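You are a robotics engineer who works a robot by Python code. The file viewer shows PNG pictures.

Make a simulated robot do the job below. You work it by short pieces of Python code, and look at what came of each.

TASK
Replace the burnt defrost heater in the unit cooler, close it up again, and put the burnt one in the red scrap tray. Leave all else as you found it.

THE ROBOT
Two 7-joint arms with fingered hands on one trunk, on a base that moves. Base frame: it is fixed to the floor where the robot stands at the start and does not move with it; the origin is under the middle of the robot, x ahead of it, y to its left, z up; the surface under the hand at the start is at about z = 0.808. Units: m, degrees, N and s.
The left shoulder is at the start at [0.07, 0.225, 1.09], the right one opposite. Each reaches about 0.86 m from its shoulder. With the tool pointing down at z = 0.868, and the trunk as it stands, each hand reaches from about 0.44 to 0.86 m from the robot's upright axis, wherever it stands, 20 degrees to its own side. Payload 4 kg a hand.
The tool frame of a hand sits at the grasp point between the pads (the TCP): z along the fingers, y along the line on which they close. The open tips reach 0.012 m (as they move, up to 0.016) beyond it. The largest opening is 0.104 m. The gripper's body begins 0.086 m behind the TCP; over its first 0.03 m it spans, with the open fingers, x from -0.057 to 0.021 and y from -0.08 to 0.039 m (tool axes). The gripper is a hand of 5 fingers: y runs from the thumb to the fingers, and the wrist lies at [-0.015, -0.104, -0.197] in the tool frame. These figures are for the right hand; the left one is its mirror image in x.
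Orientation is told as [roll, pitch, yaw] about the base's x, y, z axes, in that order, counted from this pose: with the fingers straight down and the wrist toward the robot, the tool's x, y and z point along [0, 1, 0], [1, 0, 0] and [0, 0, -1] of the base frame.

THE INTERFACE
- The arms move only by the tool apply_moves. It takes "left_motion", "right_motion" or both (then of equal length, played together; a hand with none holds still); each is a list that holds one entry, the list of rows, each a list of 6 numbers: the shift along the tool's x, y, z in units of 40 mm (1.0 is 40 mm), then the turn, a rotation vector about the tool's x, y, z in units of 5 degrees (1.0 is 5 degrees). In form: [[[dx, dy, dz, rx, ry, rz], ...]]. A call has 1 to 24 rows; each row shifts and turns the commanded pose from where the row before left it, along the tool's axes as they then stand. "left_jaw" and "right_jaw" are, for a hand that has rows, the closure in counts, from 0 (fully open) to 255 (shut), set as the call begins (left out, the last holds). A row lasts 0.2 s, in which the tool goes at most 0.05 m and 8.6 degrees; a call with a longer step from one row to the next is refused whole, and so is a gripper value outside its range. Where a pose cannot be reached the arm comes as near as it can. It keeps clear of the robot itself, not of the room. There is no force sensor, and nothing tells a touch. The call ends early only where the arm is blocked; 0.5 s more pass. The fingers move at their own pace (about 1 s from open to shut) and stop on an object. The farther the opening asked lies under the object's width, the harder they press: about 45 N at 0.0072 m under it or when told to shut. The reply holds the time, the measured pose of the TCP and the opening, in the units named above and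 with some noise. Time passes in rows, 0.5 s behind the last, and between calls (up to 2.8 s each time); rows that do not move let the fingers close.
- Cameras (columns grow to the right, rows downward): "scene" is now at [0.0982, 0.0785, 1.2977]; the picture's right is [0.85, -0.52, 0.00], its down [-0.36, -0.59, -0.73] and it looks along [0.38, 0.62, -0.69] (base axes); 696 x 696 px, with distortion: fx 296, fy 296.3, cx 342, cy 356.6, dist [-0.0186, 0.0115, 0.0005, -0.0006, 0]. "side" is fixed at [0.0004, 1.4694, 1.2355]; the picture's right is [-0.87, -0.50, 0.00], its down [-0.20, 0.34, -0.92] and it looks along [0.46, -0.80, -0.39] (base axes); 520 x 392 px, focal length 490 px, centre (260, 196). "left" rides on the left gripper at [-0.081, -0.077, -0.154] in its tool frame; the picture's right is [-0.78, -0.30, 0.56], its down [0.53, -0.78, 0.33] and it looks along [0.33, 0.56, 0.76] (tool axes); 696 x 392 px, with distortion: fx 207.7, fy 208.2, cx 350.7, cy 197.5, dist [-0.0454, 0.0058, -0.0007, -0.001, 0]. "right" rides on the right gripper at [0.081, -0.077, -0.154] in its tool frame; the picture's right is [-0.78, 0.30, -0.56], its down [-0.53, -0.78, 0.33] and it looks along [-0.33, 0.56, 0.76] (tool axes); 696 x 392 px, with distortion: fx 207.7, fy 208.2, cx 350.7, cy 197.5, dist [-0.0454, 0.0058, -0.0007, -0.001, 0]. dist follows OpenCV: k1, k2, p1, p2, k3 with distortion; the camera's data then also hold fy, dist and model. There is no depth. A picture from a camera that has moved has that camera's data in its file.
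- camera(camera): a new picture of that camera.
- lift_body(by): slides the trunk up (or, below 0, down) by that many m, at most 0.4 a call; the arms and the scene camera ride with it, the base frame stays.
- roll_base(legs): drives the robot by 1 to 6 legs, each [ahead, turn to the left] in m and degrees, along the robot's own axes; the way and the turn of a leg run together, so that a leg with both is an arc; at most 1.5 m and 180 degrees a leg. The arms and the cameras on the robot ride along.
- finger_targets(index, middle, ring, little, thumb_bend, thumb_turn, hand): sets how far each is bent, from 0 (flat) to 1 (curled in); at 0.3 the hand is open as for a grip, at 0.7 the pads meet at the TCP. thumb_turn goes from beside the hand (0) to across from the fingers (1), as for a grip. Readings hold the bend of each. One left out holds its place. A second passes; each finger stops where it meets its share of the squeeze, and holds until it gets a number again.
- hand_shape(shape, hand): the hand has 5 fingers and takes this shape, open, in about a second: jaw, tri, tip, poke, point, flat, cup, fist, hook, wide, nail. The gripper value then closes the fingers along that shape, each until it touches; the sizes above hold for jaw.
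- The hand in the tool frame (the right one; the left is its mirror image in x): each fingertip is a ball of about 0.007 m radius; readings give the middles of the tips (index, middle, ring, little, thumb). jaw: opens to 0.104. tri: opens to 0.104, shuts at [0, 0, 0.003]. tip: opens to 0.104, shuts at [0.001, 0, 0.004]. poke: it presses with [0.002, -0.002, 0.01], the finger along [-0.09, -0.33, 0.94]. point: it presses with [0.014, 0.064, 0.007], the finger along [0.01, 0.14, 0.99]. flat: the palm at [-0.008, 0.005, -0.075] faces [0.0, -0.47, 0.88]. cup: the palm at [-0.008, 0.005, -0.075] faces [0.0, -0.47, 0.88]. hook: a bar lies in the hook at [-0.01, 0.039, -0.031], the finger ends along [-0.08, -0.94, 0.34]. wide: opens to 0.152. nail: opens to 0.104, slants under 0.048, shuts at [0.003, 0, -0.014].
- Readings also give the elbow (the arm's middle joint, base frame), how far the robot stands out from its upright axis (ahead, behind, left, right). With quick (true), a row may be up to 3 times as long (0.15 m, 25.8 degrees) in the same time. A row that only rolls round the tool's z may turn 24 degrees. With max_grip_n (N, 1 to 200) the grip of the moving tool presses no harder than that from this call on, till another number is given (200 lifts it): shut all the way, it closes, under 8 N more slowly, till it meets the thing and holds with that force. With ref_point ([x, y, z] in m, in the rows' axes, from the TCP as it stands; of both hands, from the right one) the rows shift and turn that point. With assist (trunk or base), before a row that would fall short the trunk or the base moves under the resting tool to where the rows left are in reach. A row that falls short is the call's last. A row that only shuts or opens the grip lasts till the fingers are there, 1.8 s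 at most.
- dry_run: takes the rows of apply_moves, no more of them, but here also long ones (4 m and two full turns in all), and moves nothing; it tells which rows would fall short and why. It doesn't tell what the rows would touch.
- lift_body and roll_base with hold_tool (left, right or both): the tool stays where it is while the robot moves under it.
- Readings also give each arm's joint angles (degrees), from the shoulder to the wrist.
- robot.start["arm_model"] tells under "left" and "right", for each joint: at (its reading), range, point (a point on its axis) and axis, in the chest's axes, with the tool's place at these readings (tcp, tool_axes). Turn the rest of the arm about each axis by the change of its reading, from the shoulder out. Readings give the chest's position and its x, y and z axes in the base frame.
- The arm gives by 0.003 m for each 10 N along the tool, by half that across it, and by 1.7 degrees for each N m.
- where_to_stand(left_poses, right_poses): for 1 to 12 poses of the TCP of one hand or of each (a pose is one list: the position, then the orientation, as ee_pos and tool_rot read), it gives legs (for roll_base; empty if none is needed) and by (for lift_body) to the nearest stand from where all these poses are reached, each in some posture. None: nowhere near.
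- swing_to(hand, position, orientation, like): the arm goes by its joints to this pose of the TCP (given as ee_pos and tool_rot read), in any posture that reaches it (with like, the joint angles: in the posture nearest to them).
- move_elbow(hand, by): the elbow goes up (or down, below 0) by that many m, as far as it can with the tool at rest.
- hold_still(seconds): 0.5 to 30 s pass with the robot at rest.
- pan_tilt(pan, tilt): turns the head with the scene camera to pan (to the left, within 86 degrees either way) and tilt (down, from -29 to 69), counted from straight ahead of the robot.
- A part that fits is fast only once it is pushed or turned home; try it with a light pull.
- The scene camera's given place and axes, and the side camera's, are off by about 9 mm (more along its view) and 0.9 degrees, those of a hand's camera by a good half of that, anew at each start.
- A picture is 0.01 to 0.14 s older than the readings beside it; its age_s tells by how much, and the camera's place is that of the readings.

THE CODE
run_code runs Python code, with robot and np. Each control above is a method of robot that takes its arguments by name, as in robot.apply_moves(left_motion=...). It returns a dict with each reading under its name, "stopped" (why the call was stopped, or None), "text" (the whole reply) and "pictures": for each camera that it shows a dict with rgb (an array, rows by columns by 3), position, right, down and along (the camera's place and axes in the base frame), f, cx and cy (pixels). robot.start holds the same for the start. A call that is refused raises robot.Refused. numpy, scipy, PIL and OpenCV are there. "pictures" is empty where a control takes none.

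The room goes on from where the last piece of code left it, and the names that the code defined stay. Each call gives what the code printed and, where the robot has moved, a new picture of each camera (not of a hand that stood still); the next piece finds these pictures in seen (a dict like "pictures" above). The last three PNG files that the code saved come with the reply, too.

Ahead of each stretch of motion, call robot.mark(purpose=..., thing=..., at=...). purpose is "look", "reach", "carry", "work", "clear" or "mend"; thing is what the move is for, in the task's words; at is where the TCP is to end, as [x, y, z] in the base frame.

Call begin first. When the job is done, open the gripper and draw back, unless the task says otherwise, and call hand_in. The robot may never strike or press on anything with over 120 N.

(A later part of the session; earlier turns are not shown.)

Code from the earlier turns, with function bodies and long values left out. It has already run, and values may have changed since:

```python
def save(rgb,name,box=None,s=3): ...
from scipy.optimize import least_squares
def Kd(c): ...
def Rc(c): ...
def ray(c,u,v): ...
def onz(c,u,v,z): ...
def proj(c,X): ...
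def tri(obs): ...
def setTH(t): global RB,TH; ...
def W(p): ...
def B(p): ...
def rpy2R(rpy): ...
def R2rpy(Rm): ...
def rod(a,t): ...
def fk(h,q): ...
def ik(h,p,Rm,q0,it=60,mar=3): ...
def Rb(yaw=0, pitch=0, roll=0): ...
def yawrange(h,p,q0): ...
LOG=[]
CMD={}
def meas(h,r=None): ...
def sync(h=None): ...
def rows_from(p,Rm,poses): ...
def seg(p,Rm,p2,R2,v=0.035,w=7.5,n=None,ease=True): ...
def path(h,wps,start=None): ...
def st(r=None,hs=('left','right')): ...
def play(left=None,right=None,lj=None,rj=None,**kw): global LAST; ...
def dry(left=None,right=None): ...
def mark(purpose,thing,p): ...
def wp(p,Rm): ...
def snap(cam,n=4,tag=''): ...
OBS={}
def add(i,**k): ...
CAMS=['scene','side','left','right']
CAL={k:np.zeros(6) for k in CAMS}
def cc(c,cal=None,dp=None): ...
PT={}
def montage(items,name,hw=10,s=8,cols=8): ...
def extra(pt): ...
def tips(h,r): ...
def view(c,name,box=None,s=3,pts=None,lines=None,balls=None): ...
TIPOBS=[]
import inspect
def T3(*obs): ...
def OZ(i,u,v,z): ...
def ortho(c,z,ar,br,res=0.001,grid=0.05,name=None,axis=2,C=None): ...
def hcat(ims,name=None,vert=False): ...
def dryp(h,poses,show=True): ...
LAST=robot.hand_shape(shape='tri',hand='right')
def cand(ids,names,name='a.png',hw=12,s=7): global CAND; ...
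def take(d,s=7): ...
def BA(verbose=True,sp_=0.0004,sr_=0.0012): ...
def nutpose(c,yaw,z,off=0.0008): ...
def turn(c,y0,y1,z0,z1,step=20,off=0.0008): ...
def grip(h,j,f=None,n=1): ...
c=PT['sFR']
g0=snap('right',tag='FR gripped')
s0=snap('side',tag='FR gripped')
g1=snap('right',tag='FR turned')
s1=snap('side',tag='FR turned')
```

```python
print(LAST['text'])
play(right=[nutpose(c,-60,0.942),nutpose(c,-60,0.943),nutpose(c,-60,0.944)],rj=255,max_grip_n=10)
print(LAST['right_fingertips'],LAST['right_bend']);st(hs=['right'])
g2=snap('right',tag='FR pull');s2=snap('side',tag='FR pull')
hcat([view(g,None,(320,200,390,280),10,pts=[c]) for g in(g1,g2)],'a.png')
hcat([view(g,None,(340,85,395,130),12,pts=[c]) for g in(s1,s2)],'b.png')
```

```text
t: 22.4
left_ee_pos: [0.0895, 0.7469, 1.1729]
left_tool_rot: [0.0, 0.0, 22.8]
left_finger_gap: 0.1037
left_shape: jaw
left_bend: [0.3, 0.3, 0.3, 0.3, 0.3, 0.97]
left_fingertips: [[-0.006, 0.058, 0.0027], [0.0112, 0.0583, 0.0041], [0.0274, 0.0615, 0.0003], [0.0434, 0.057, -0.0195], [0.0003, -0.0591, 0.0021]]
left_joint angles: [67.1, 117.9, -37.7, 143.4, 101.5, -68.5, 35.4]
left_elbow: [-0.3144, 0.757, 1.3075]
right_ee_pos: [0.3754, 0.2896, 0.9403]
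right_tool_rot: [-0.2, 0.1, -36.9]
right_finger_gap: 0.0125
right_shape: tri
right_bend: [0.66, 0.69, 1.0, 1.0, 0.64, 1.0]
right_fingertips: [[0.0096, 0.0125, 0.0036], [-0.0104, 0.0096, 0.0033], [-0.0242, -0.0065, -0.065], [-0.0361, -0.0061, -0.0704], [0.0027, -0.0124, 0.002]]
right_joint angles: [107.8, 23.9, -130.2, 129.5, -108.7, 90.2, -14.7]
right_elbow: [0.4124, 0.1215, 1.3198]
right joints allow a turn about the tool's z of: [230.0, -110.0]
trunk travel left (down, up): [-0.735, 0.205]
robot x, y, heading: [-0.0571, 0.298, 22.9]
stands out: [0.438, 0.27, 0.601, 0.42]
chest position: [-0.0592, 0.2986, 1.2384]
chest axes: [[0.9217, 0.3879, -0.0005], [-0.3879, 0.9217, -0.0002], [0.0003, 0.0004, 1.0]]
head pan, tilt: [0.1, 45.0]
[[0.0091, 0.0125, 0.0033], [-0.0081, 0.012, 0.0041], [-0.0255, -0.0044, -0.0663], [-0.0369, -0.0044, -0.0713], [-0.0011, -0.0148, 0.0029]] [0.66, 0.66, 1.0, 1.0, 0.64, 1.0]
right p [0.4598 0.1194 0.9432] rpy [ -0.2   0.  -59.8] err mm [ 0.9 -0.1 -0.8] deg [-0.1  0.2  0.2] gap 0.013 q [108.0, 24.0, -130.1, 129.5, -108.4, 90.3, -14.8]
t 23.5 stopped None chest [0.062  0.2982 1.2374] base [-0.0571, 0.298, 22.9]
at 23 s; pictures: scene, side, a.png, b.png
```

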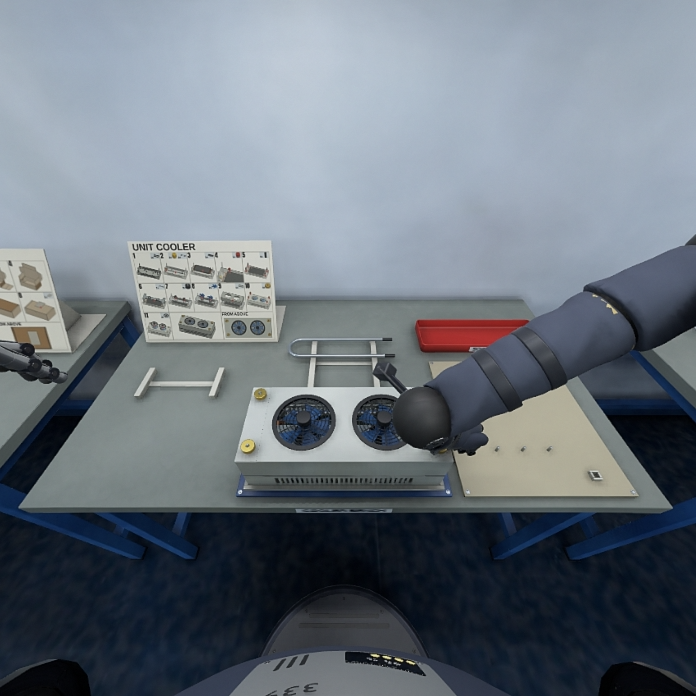

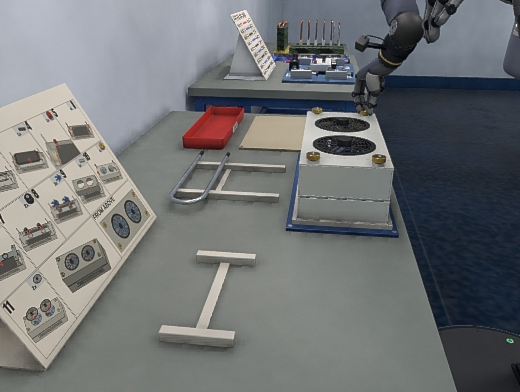

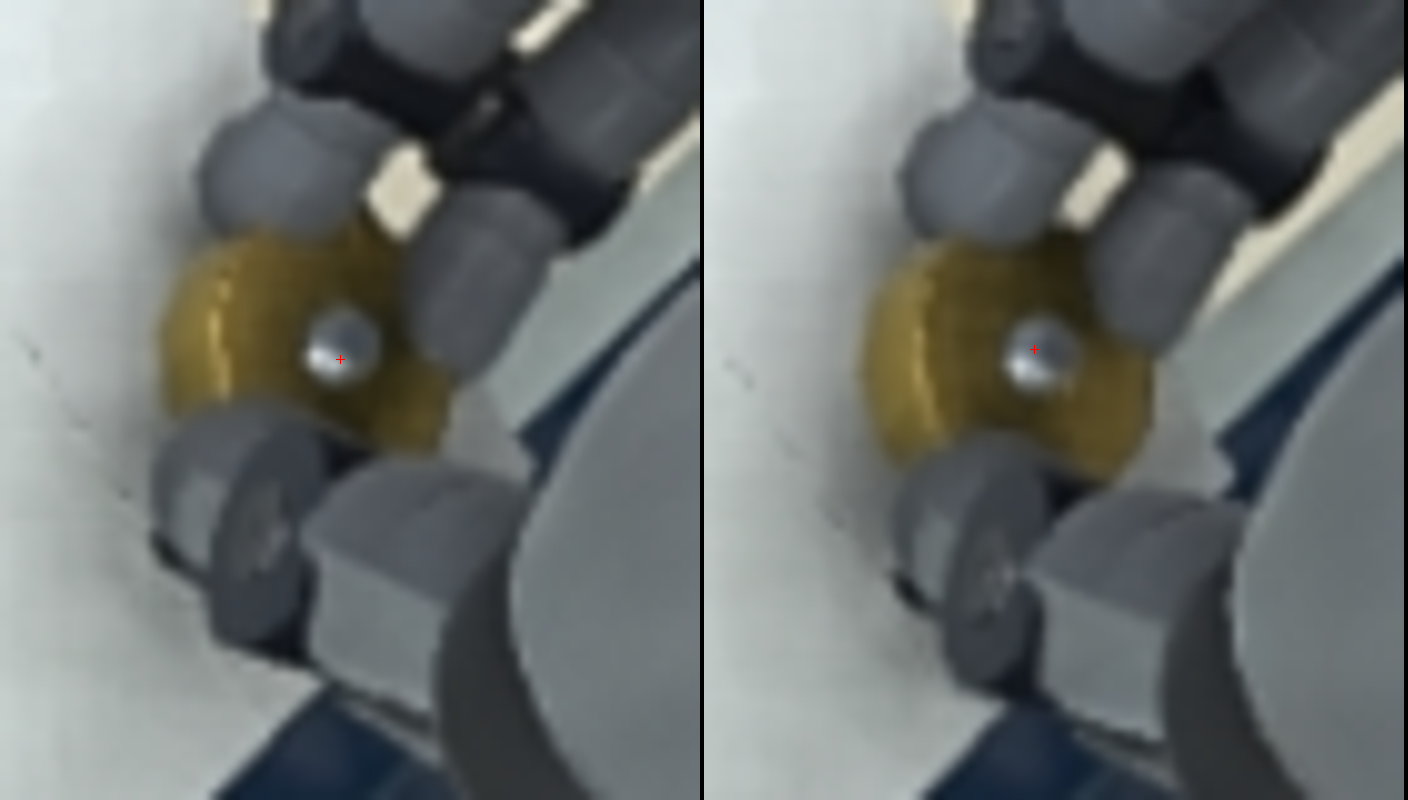

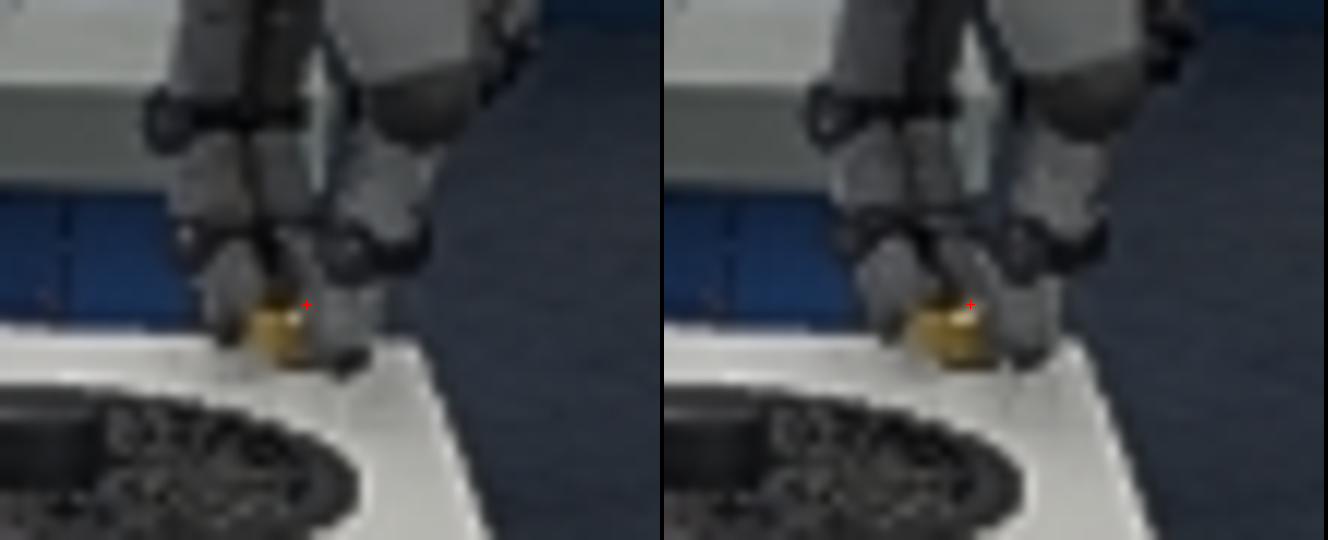

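```python
def circ(c,r,z=None,n=48):
    t=np.linspace(0,2*np.pi,n);z=c[2] if z is None else z
    return np.c_[c[0]+r*np.cos(t),c[1]+r*np.sin(t),np.full(n,z)]
hcat([view(g,None,(325,200,385,280),9,balls=tips('right',g['r'])[[0,1,4]],lines=[circ(c,0.013,0.941),circ(c,0.013,0.932)]) for g in(g0,g1,g2)],'a.png')
print([g['age_s'] for g in (g0,g1,g2)])
for g in (g0,g1,g2): print((tips('right',g['r'])-c)[[0,1,4]]*1000)
```

```text
[0.02, 0.02, 0.021]
[[  2.4199 -17.8845  -2.9857]
 [-13.1416  -8.4362  -2.5189]
 [ 13.0086  17.456   -3.0259]]
[[ 13.6434  -3.2427  -4.3121]
 [ -5.0863 -10.8294  -3.9372]
 [ -4.8704  14.7749  -2.6446]]
[[ 14.6906  -5.6678  -1.0885]
 [ -0.4288 -13.889   -1.8285]
 [ -7.8562  12.7968  -0.6529]]
at 23 s; pictures: a.png
```

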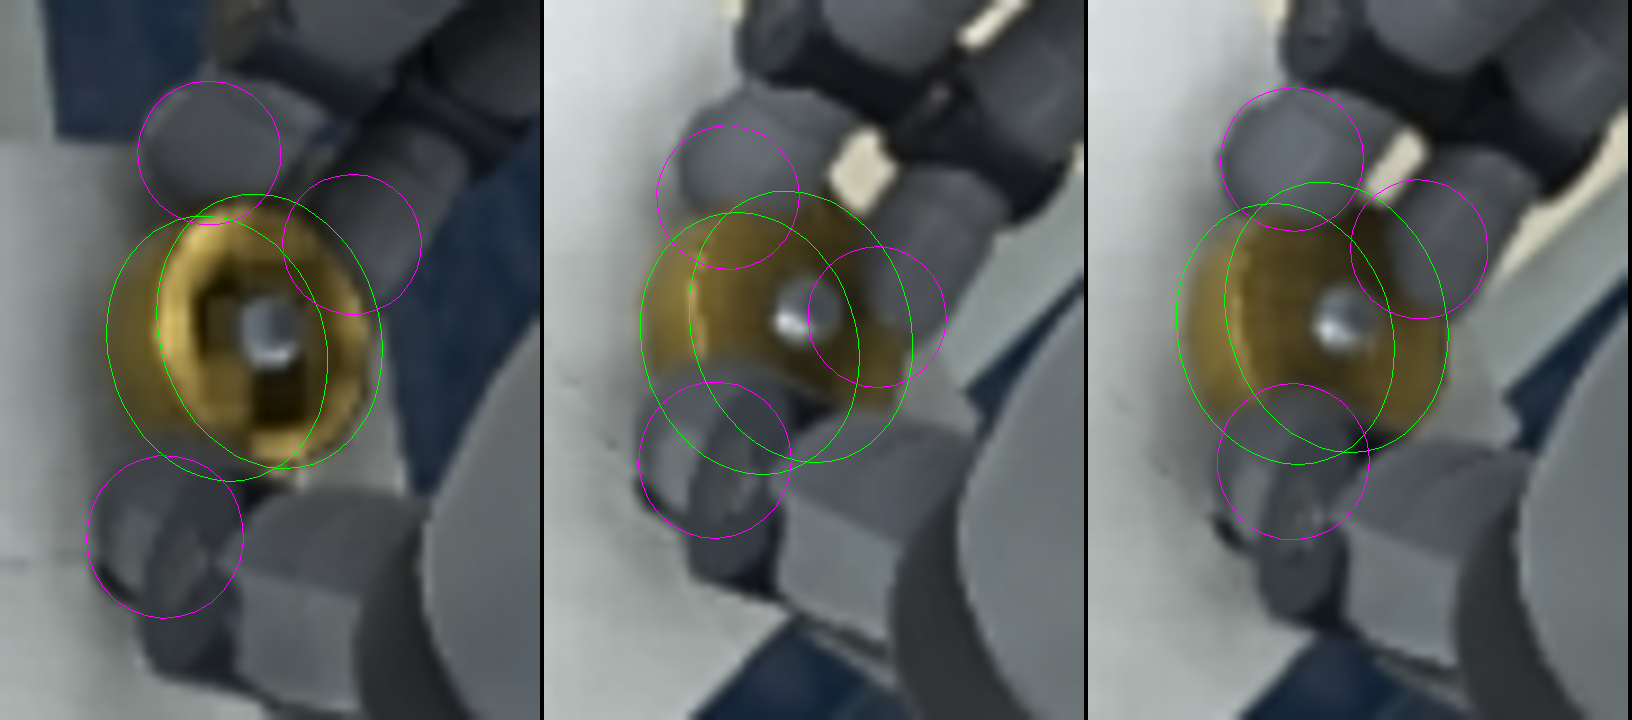

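```python
play(right=[nutpose(c,-60,0.9415)]+turn(c,-60,40,0.9415,0.9425,step=15),rj=255,max_grip_n=15)
print(LAST['right_fingertips'],LAST['right_bend']);st(hs=['right'])
g3=snap('right',tag='FR turn2');s3=snap('side',tag='FR turn2')
print((tips('right',LAST)-c)[[0,1,4]]*1000)
hcat([view(g,None,(325,200,385,280),9,balls=tips('right',g['r'])[[0,1,4]],lines=[circ(c,0.013,0.941),circ(c,0.013,0.932)]) for g in(g2,g3)],'a.png')
hcat([view(g,None,(340,85,395,130),12,pts=[c]) for g in(s2,s3)],'b.png')
```

```text
[[0.0088, 0.0133, 0.0037], [-0.0091, 0.0112, 0.004], [-0.0255, -0.0044, -0.0663], [-0.0369, -0.0044, -0.0713], [0.0004, -0.0122, 0.0031]] [0.64, 0.66, 1.0, 1.0, 0.66, 1.0]
right p [0.4589 0.1194 0.9438] rpy [-0.5 -0.1 40.3] err mm [0.3 1.1 1.3] deg [-0.3 -0.4  0.3] gap 0.0108 q [96.7, 68.4, -120.5, 136.1, -133.4, 41.7, -135.1]
t 25.6 stopped None chest [0.0604 0.2996 1.2382] base [-0.0571, 0.298, 22.9]
[[ 4.172  15.8906 -0.9102]
 [14.1494  0.8792 -1.0577]
 [-9.8475 -7.0055 -0.2815]]
at 26 s; pictures: scene, right, side, a.png, b.png
```

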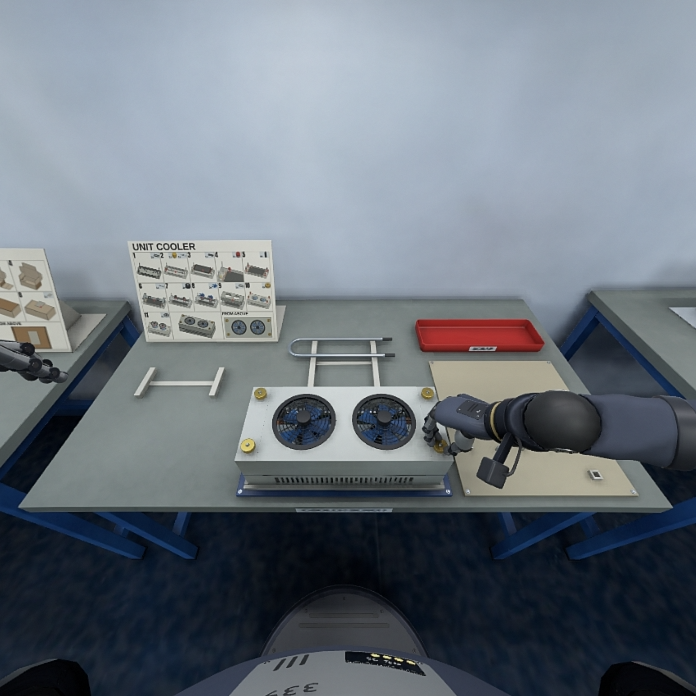

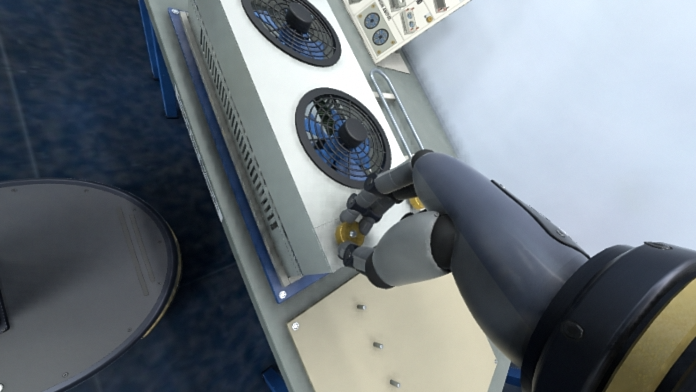

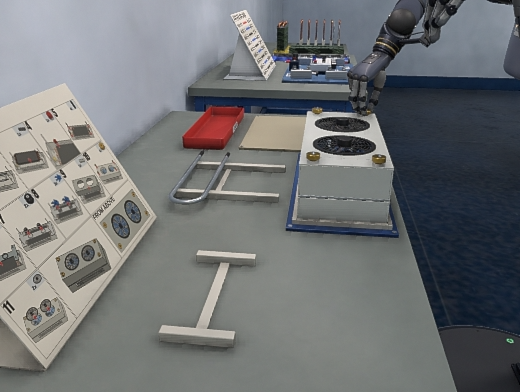

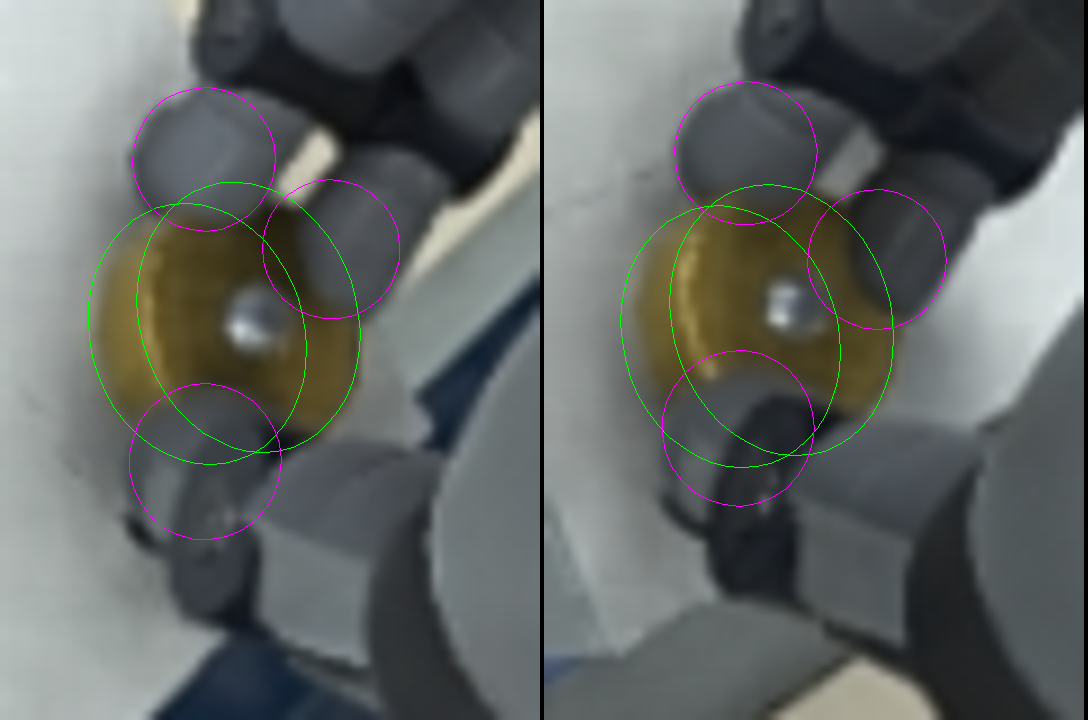

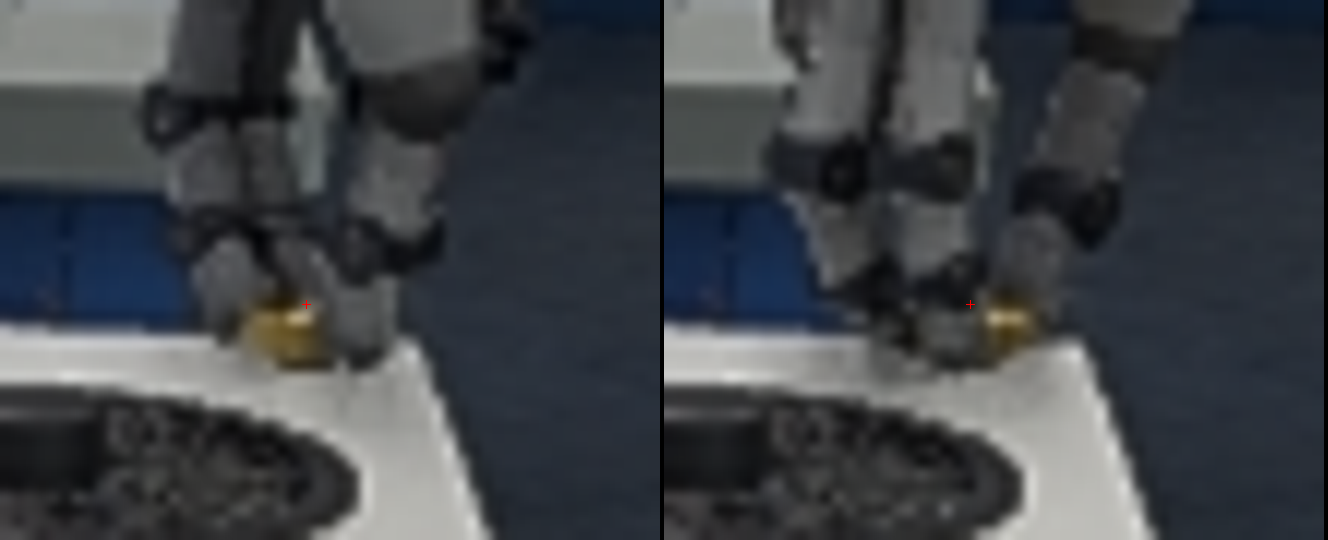

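```python
play(right=[nutpose(c,40,z) for z in(0.944,0.9455,0.947)])
print(LAST['right_fingertips'],LAST['right_bend']);st(hs=['right'])
g4=snap('right',tag='FR pull2');s4=snap('side',tag='FR pull2')
print((tips('right',LAST)-c)[[0,1,4]]*1000)
hcat([view(g,None,(325,200,385,280),9,balls=tips('right',g['r'])[[0,1,4]],lines=[circ(c,0.013,0.941),circ(c,0.013,0.932)]) for g in(g3,g4)],'a.png')
hcat([view(g,None,(340,85,395,130),12,pts=[c]) for g in(s3,s4)],'b.png')
```

```text
[[0.0095, 0.0142, 0.004], [-0.0091, 0.0112, 0.004], [-0.0255, -0.0044, -0.0663], [-0.0369, -0.0044, -0.0713], [0.0004, -0.0122, 0.0031]] [0.65, 0.66, 1.0, 1.0, 0.65, 1.0]
right p [0.4589 0.1193 0.9438] rpy [-0.2  0.3 40.1] err mm [ 0.3  1.  -3.2] deg [-0.3  0.1  0.1] gap 0.0112 q [96.7, 68.4, -120.4, 136.1, -132.8, 41.8, -135.2]
t 26.3 stopped None chest [0.0611 0.2984 1.2367] base [-0.0571, 0.298, 22.9]
[[ 4.3908 16.8941 -1.2642]
 [14.077   0.7345 -1.1836]
 [-9.9396 -7.0657 -0.1943]]
at 26 s; pictures: scene, side, a.png, b.png
```

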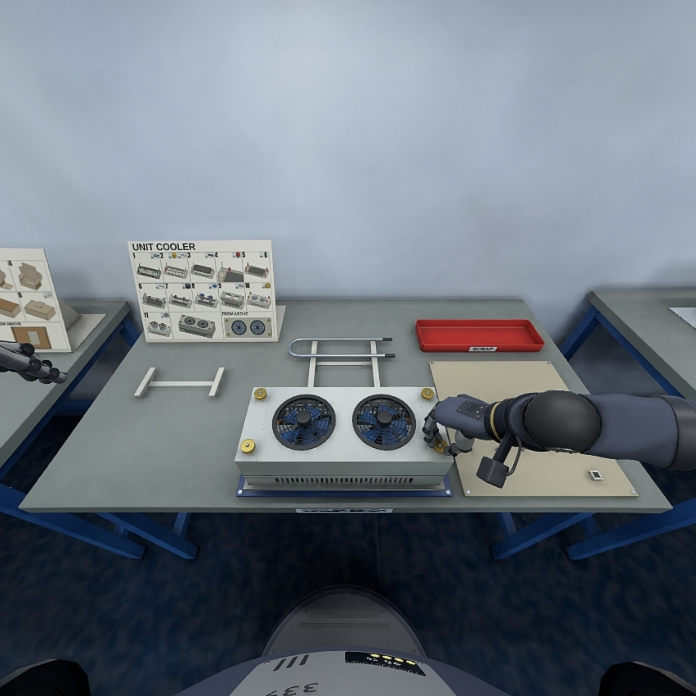

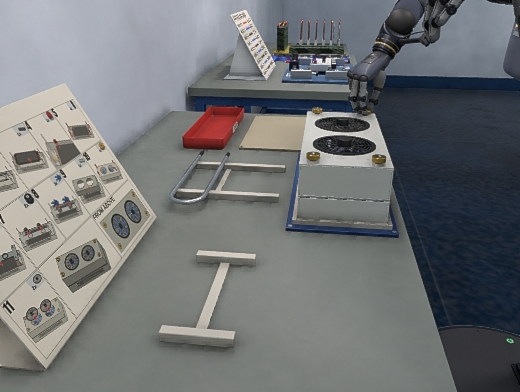

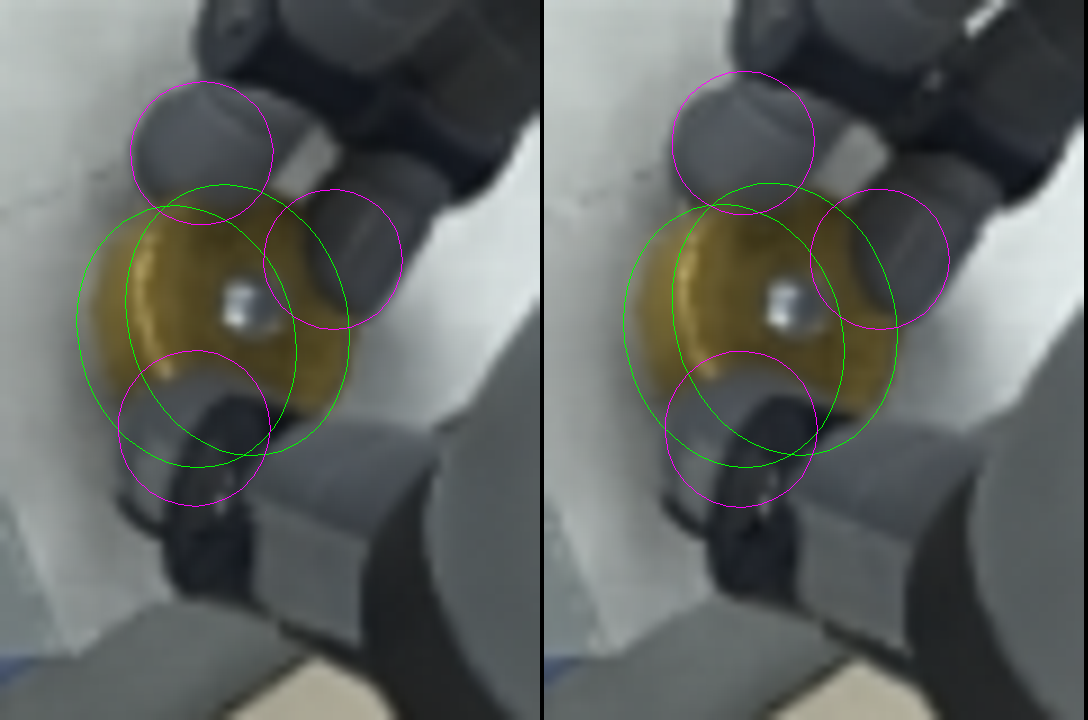

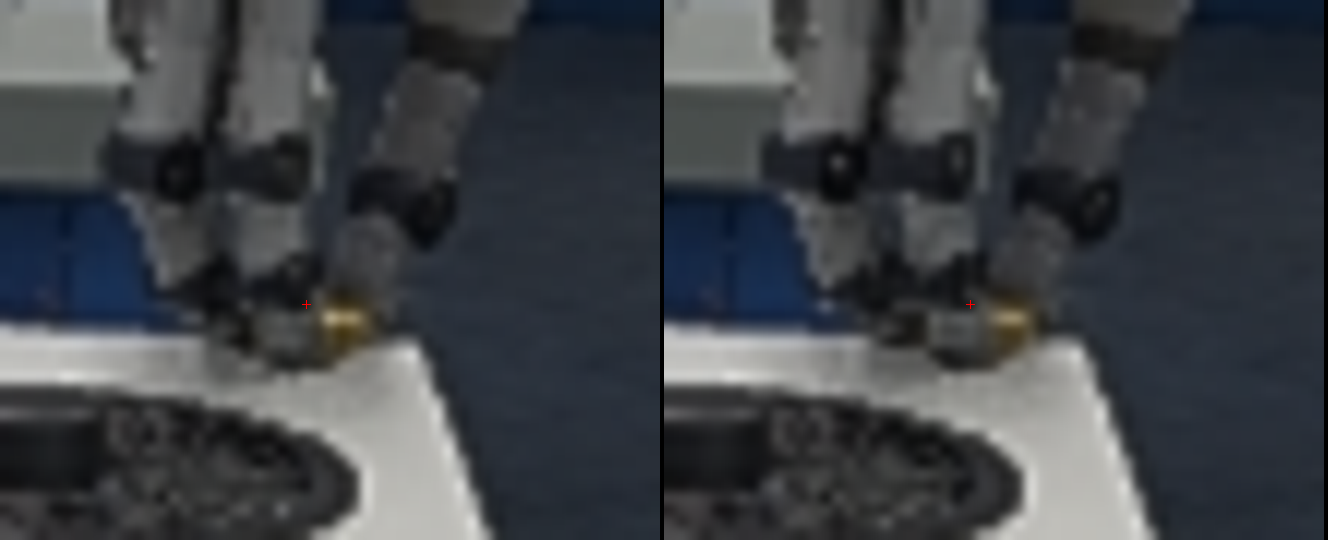

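```python
play(right=[nutpose(c,40,0.943)]*3,rj=160)
print(LAST['right_fingertips']);st(hs=['right'])
g5=snap('right',8,tag='FR released');s5=snap('side',8,tag='FR released')
play(right=turn(c,40,-140,0.943,0.942,step=22.5))
st(hs=['right'])
g6=snap('right',8,tag='FR wound');s6=snap('side',8,tag='FR wound')
hcat([view(g,None,(325,200,385,280),9,lines=[circ(c,0.013,0.941),circ(c,0.013,0.932)]) for g in(g0,g5,g6)],'a.png')
hcat([view(g,None,(340,85,395,130),9,pts=[c]) for g in(LOG[5],s5,s6)],'b.png')
```

```text
[[0.0087, 0.0283, 0.0031], [-0.0092, 0.0256, 0.0038], [-0.0253, -0.0056, -0.0625], [-0.0361, -0.007, -0.0673], [-0.0001, -0.026, 0.0025]]
right p [0.4587 0.12   0.9434] rpy [-0.2  0.1 39.9] err mm [0.1 1.7 0.4] deg [-0.2 -0.1 -0.1] gap 0.0373 q [96.4, 68.4, -120.3, 136.0, -133.2, 41.7, -135.0]
t 27.4 stopped None chest [0.0602 0.2982 1.2391] base [-0.0571, 0.298, 22.9]
right p [0.4613 0.1189 0.943 ] rpy [   0.2    0.  -140.6] err mm [ 1.5 -0.4  1. ] deg [-0.2 -0.1 -0.6] gap 0.0395 q [95.6, 28.8, -115.4, 102.8, -70.7, 98.5, 31.0]
t 29.5 stopped None chest [0.0616 0.2985 1.2423] base [-0.0571, 0.298, 22.9]
at 29 s; pictures: scene, right, side, a.png, b.png
```

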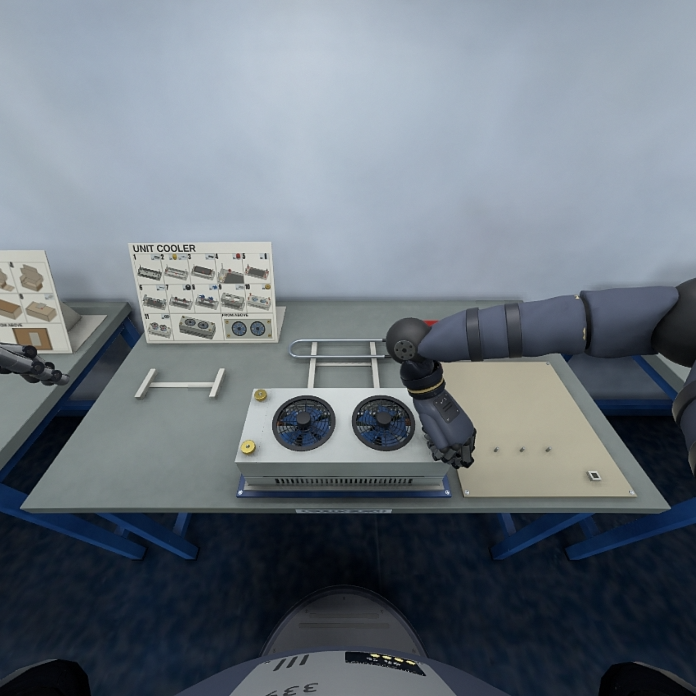

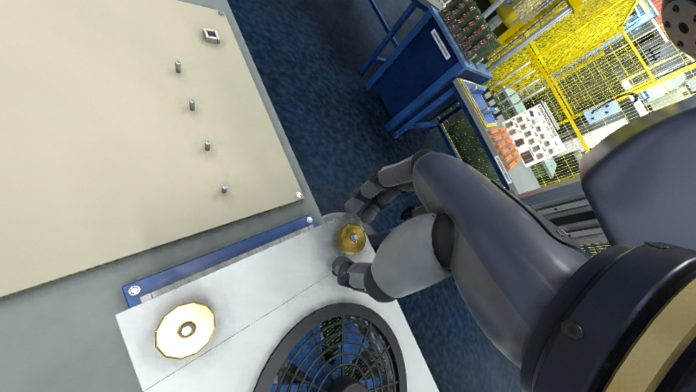

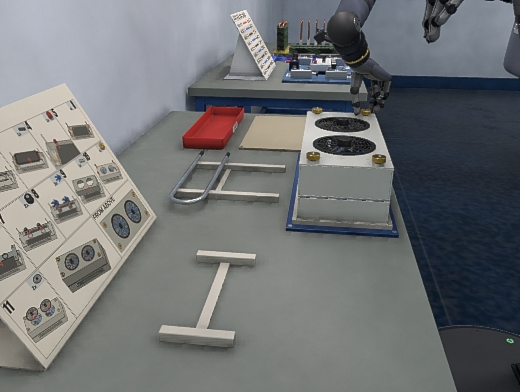

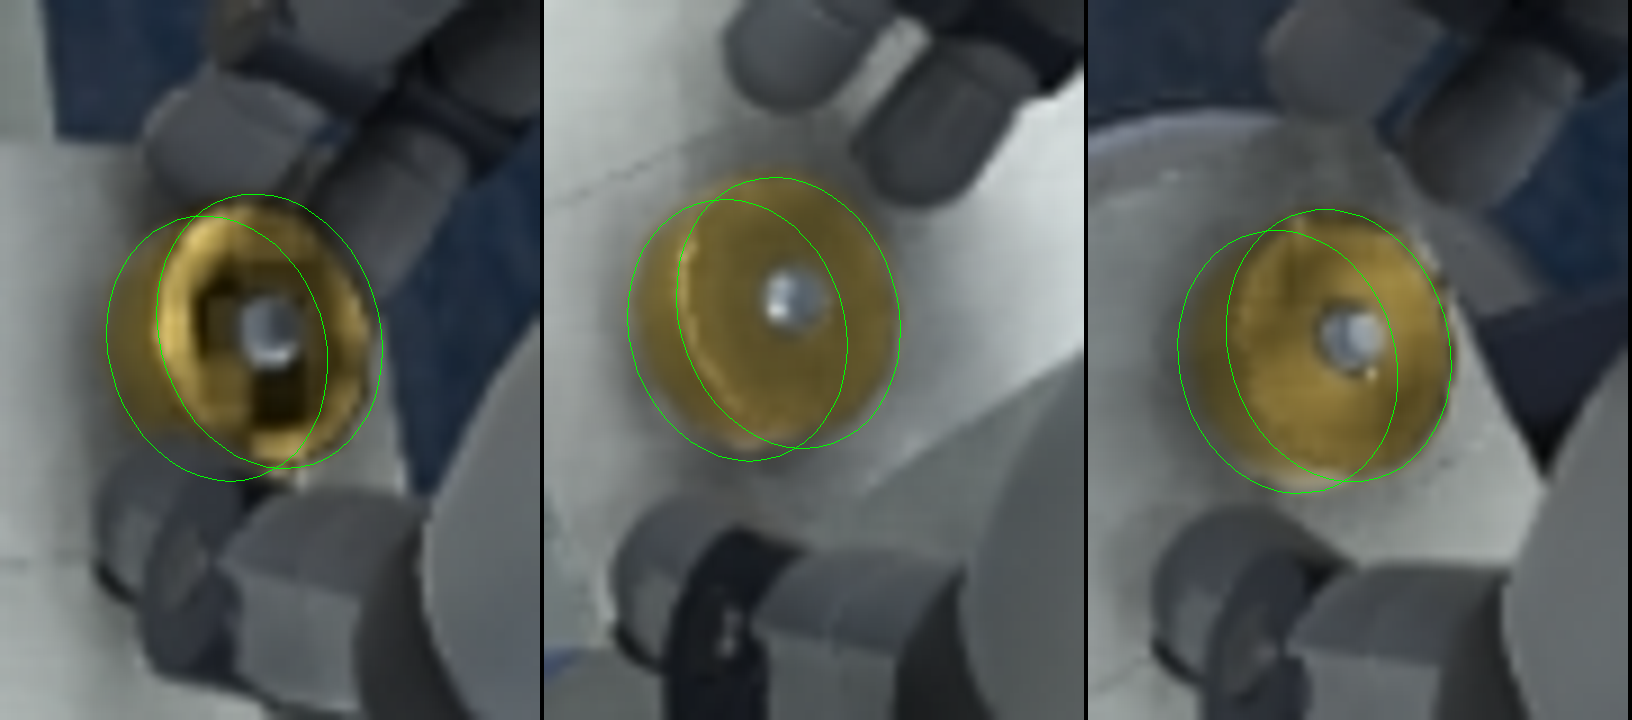

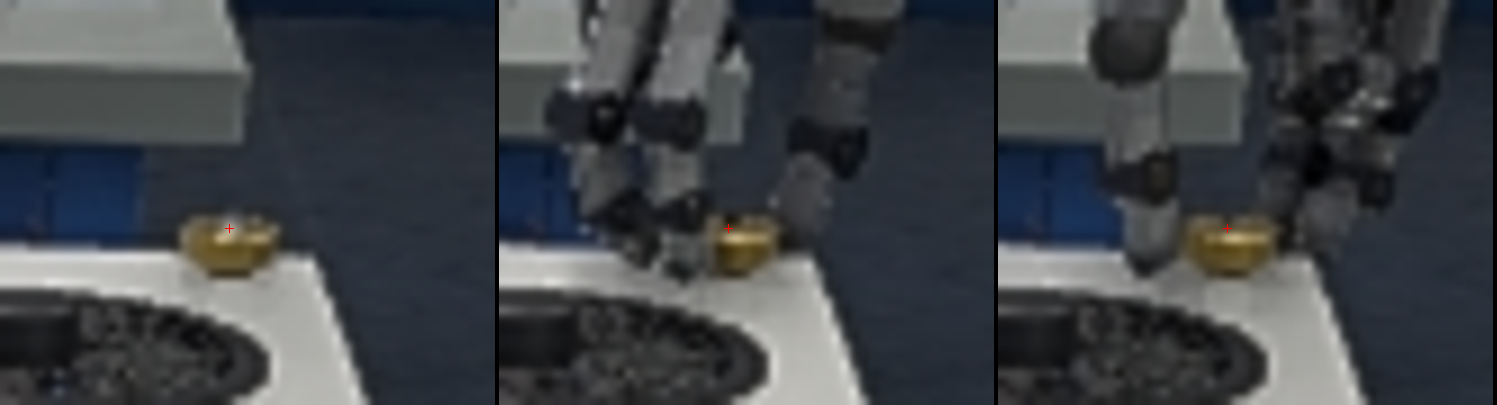

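```python
grip('right',255,10,n=3)
print(LAST['right_fingertips'],LAST['right_finger_gap'],LAST['t'])
g7=snap('right',4,tag='FR grip2')
play(right=turn(c,-140,40,0.942,0.943,step=18))
print(LAST['right_fingertips']);st(hs=['right'])
g8=snap('right',8,tag='FR turned3');s8=snap('side',8,tag='FR turned3')
hcat([view(g,None,(325,200,385,280),9,lines=[circ(c,0.013,0.941),circ(c,0.013,0.932)]) for g in(g7,g3,g8)],'a.png')
hcat([view(g,None,(340,85,395,130),9,pts=[c]) for g in(LOG[5],s5,s8)],'b.png')
```

```text
[[0.009, 0.0125, 0.0039], [-0.009, 0.015, 0.0028], [-0.0248, -0.0073, -0.0617], [-0.036, -0.0075, -0.0657], [0.0001, -0.0176, 0.0024]] 0.018 31.4
[[0.0095, 0.0141, 0.005], [-0.0089, 0.0161, 0.0043], [-0.0249, -0.0039, -0.0659], [-0.0376, -0.0047, -0.0705], [0.0005, -0.0174, 0.0024]]
right p [0.4589 0.1201 0.9438] rpy [-0.5  0.1 40.9] err mm [0.3 1.8 0.8] deg [-0.4 -0.2  0.9] gap 0.0165 q [97.4, 67.9, -121.3, 136.1, -133.3, 41.4, -135.1]
t 33.9 stopped None chest [0.0609 0.2977 1.2387] base [-0.0571, 0.298, 22.9]
at 34 s; pictures: scene, right, side, a.png, b.png
```

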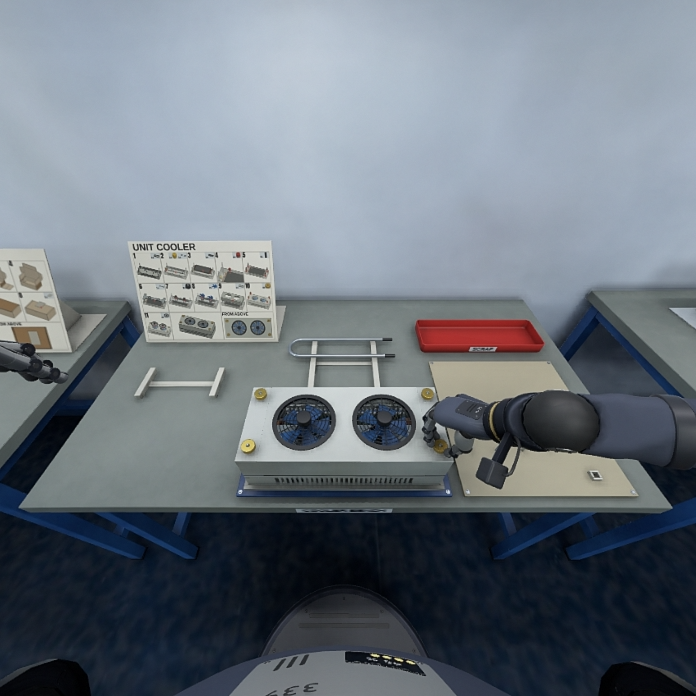

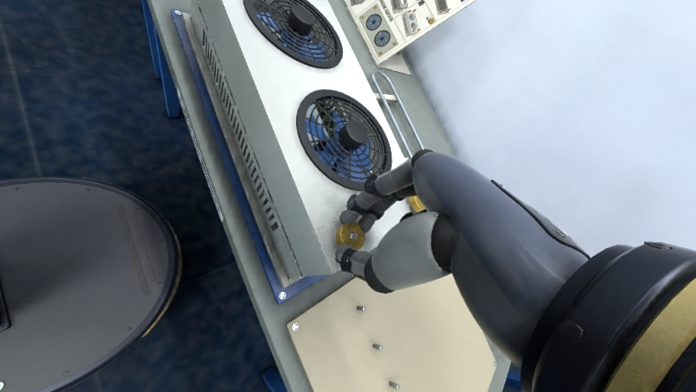

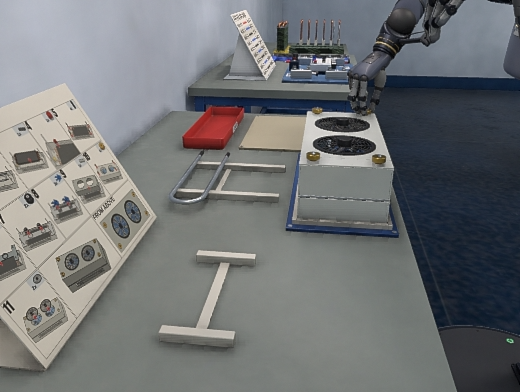

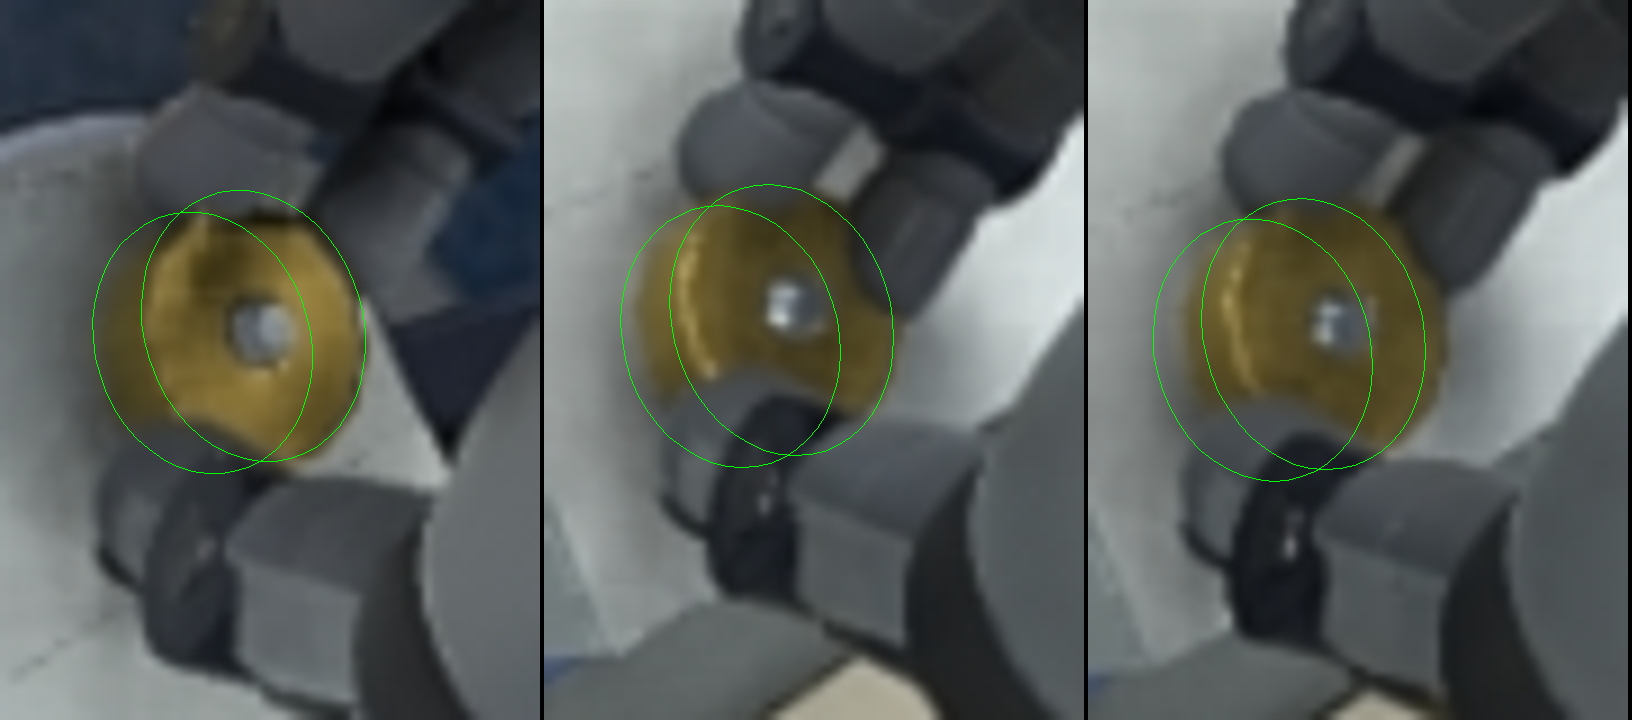

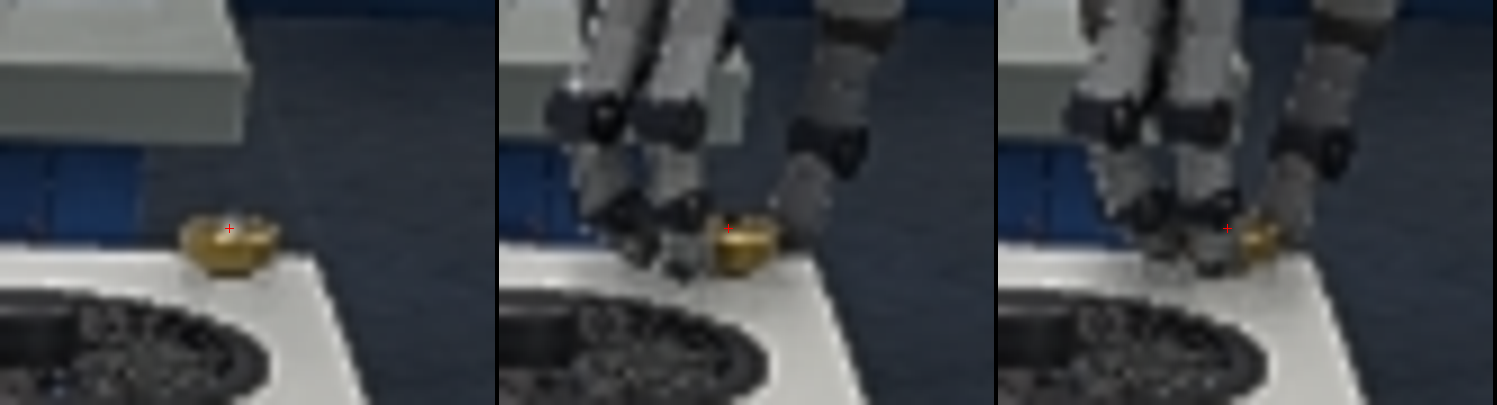

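```python
play(right=[nutpose(c,40,z) for z in(0.9445,0.946,0.9475)])
print(LAST['right_fingertips']);st(hs=['right'])
g9=snap('right',8,tag='FR pull3');s9=snap('side',8,tag='FR pull3')
hcat([view(g,None,(325,200,385,280),9,lines=[circ(c,0.013,0.941),circ(c,0.013,0.932)]) for g in(g5,g8,g9)],'a.png')
hcat([view(g,None,(340,85,395,130),9,pts=[c]) for g in(s5,s8,s9)],'b.png')
```

```text
[[0.0095, 0.0141, 0.005], [-0.0089, 0.0161, 0.0043], [-0.0249, -0.0039, -0.0659], [-0.0376, -0.0047, -0.0705], [0.0005, -0.0174, 0.0024]]
right p [0.4593 0.1204 0.9448] rpy [-0.3  0.2 40.8] err mm [ 0.6  2.2 -2.7] deg [-0.4 -0.   0.8] gap 0.0157 q [97.7, 68.0, -121.3, 136.1, -132.6, 41.5, -135.4]
t 34.8 stopped None chest [0.0615 0.2977 1.2389] base [-0.0571, 0.298, 22.9]
at 35 s; pictures: scene, side, a.png, b.png
```

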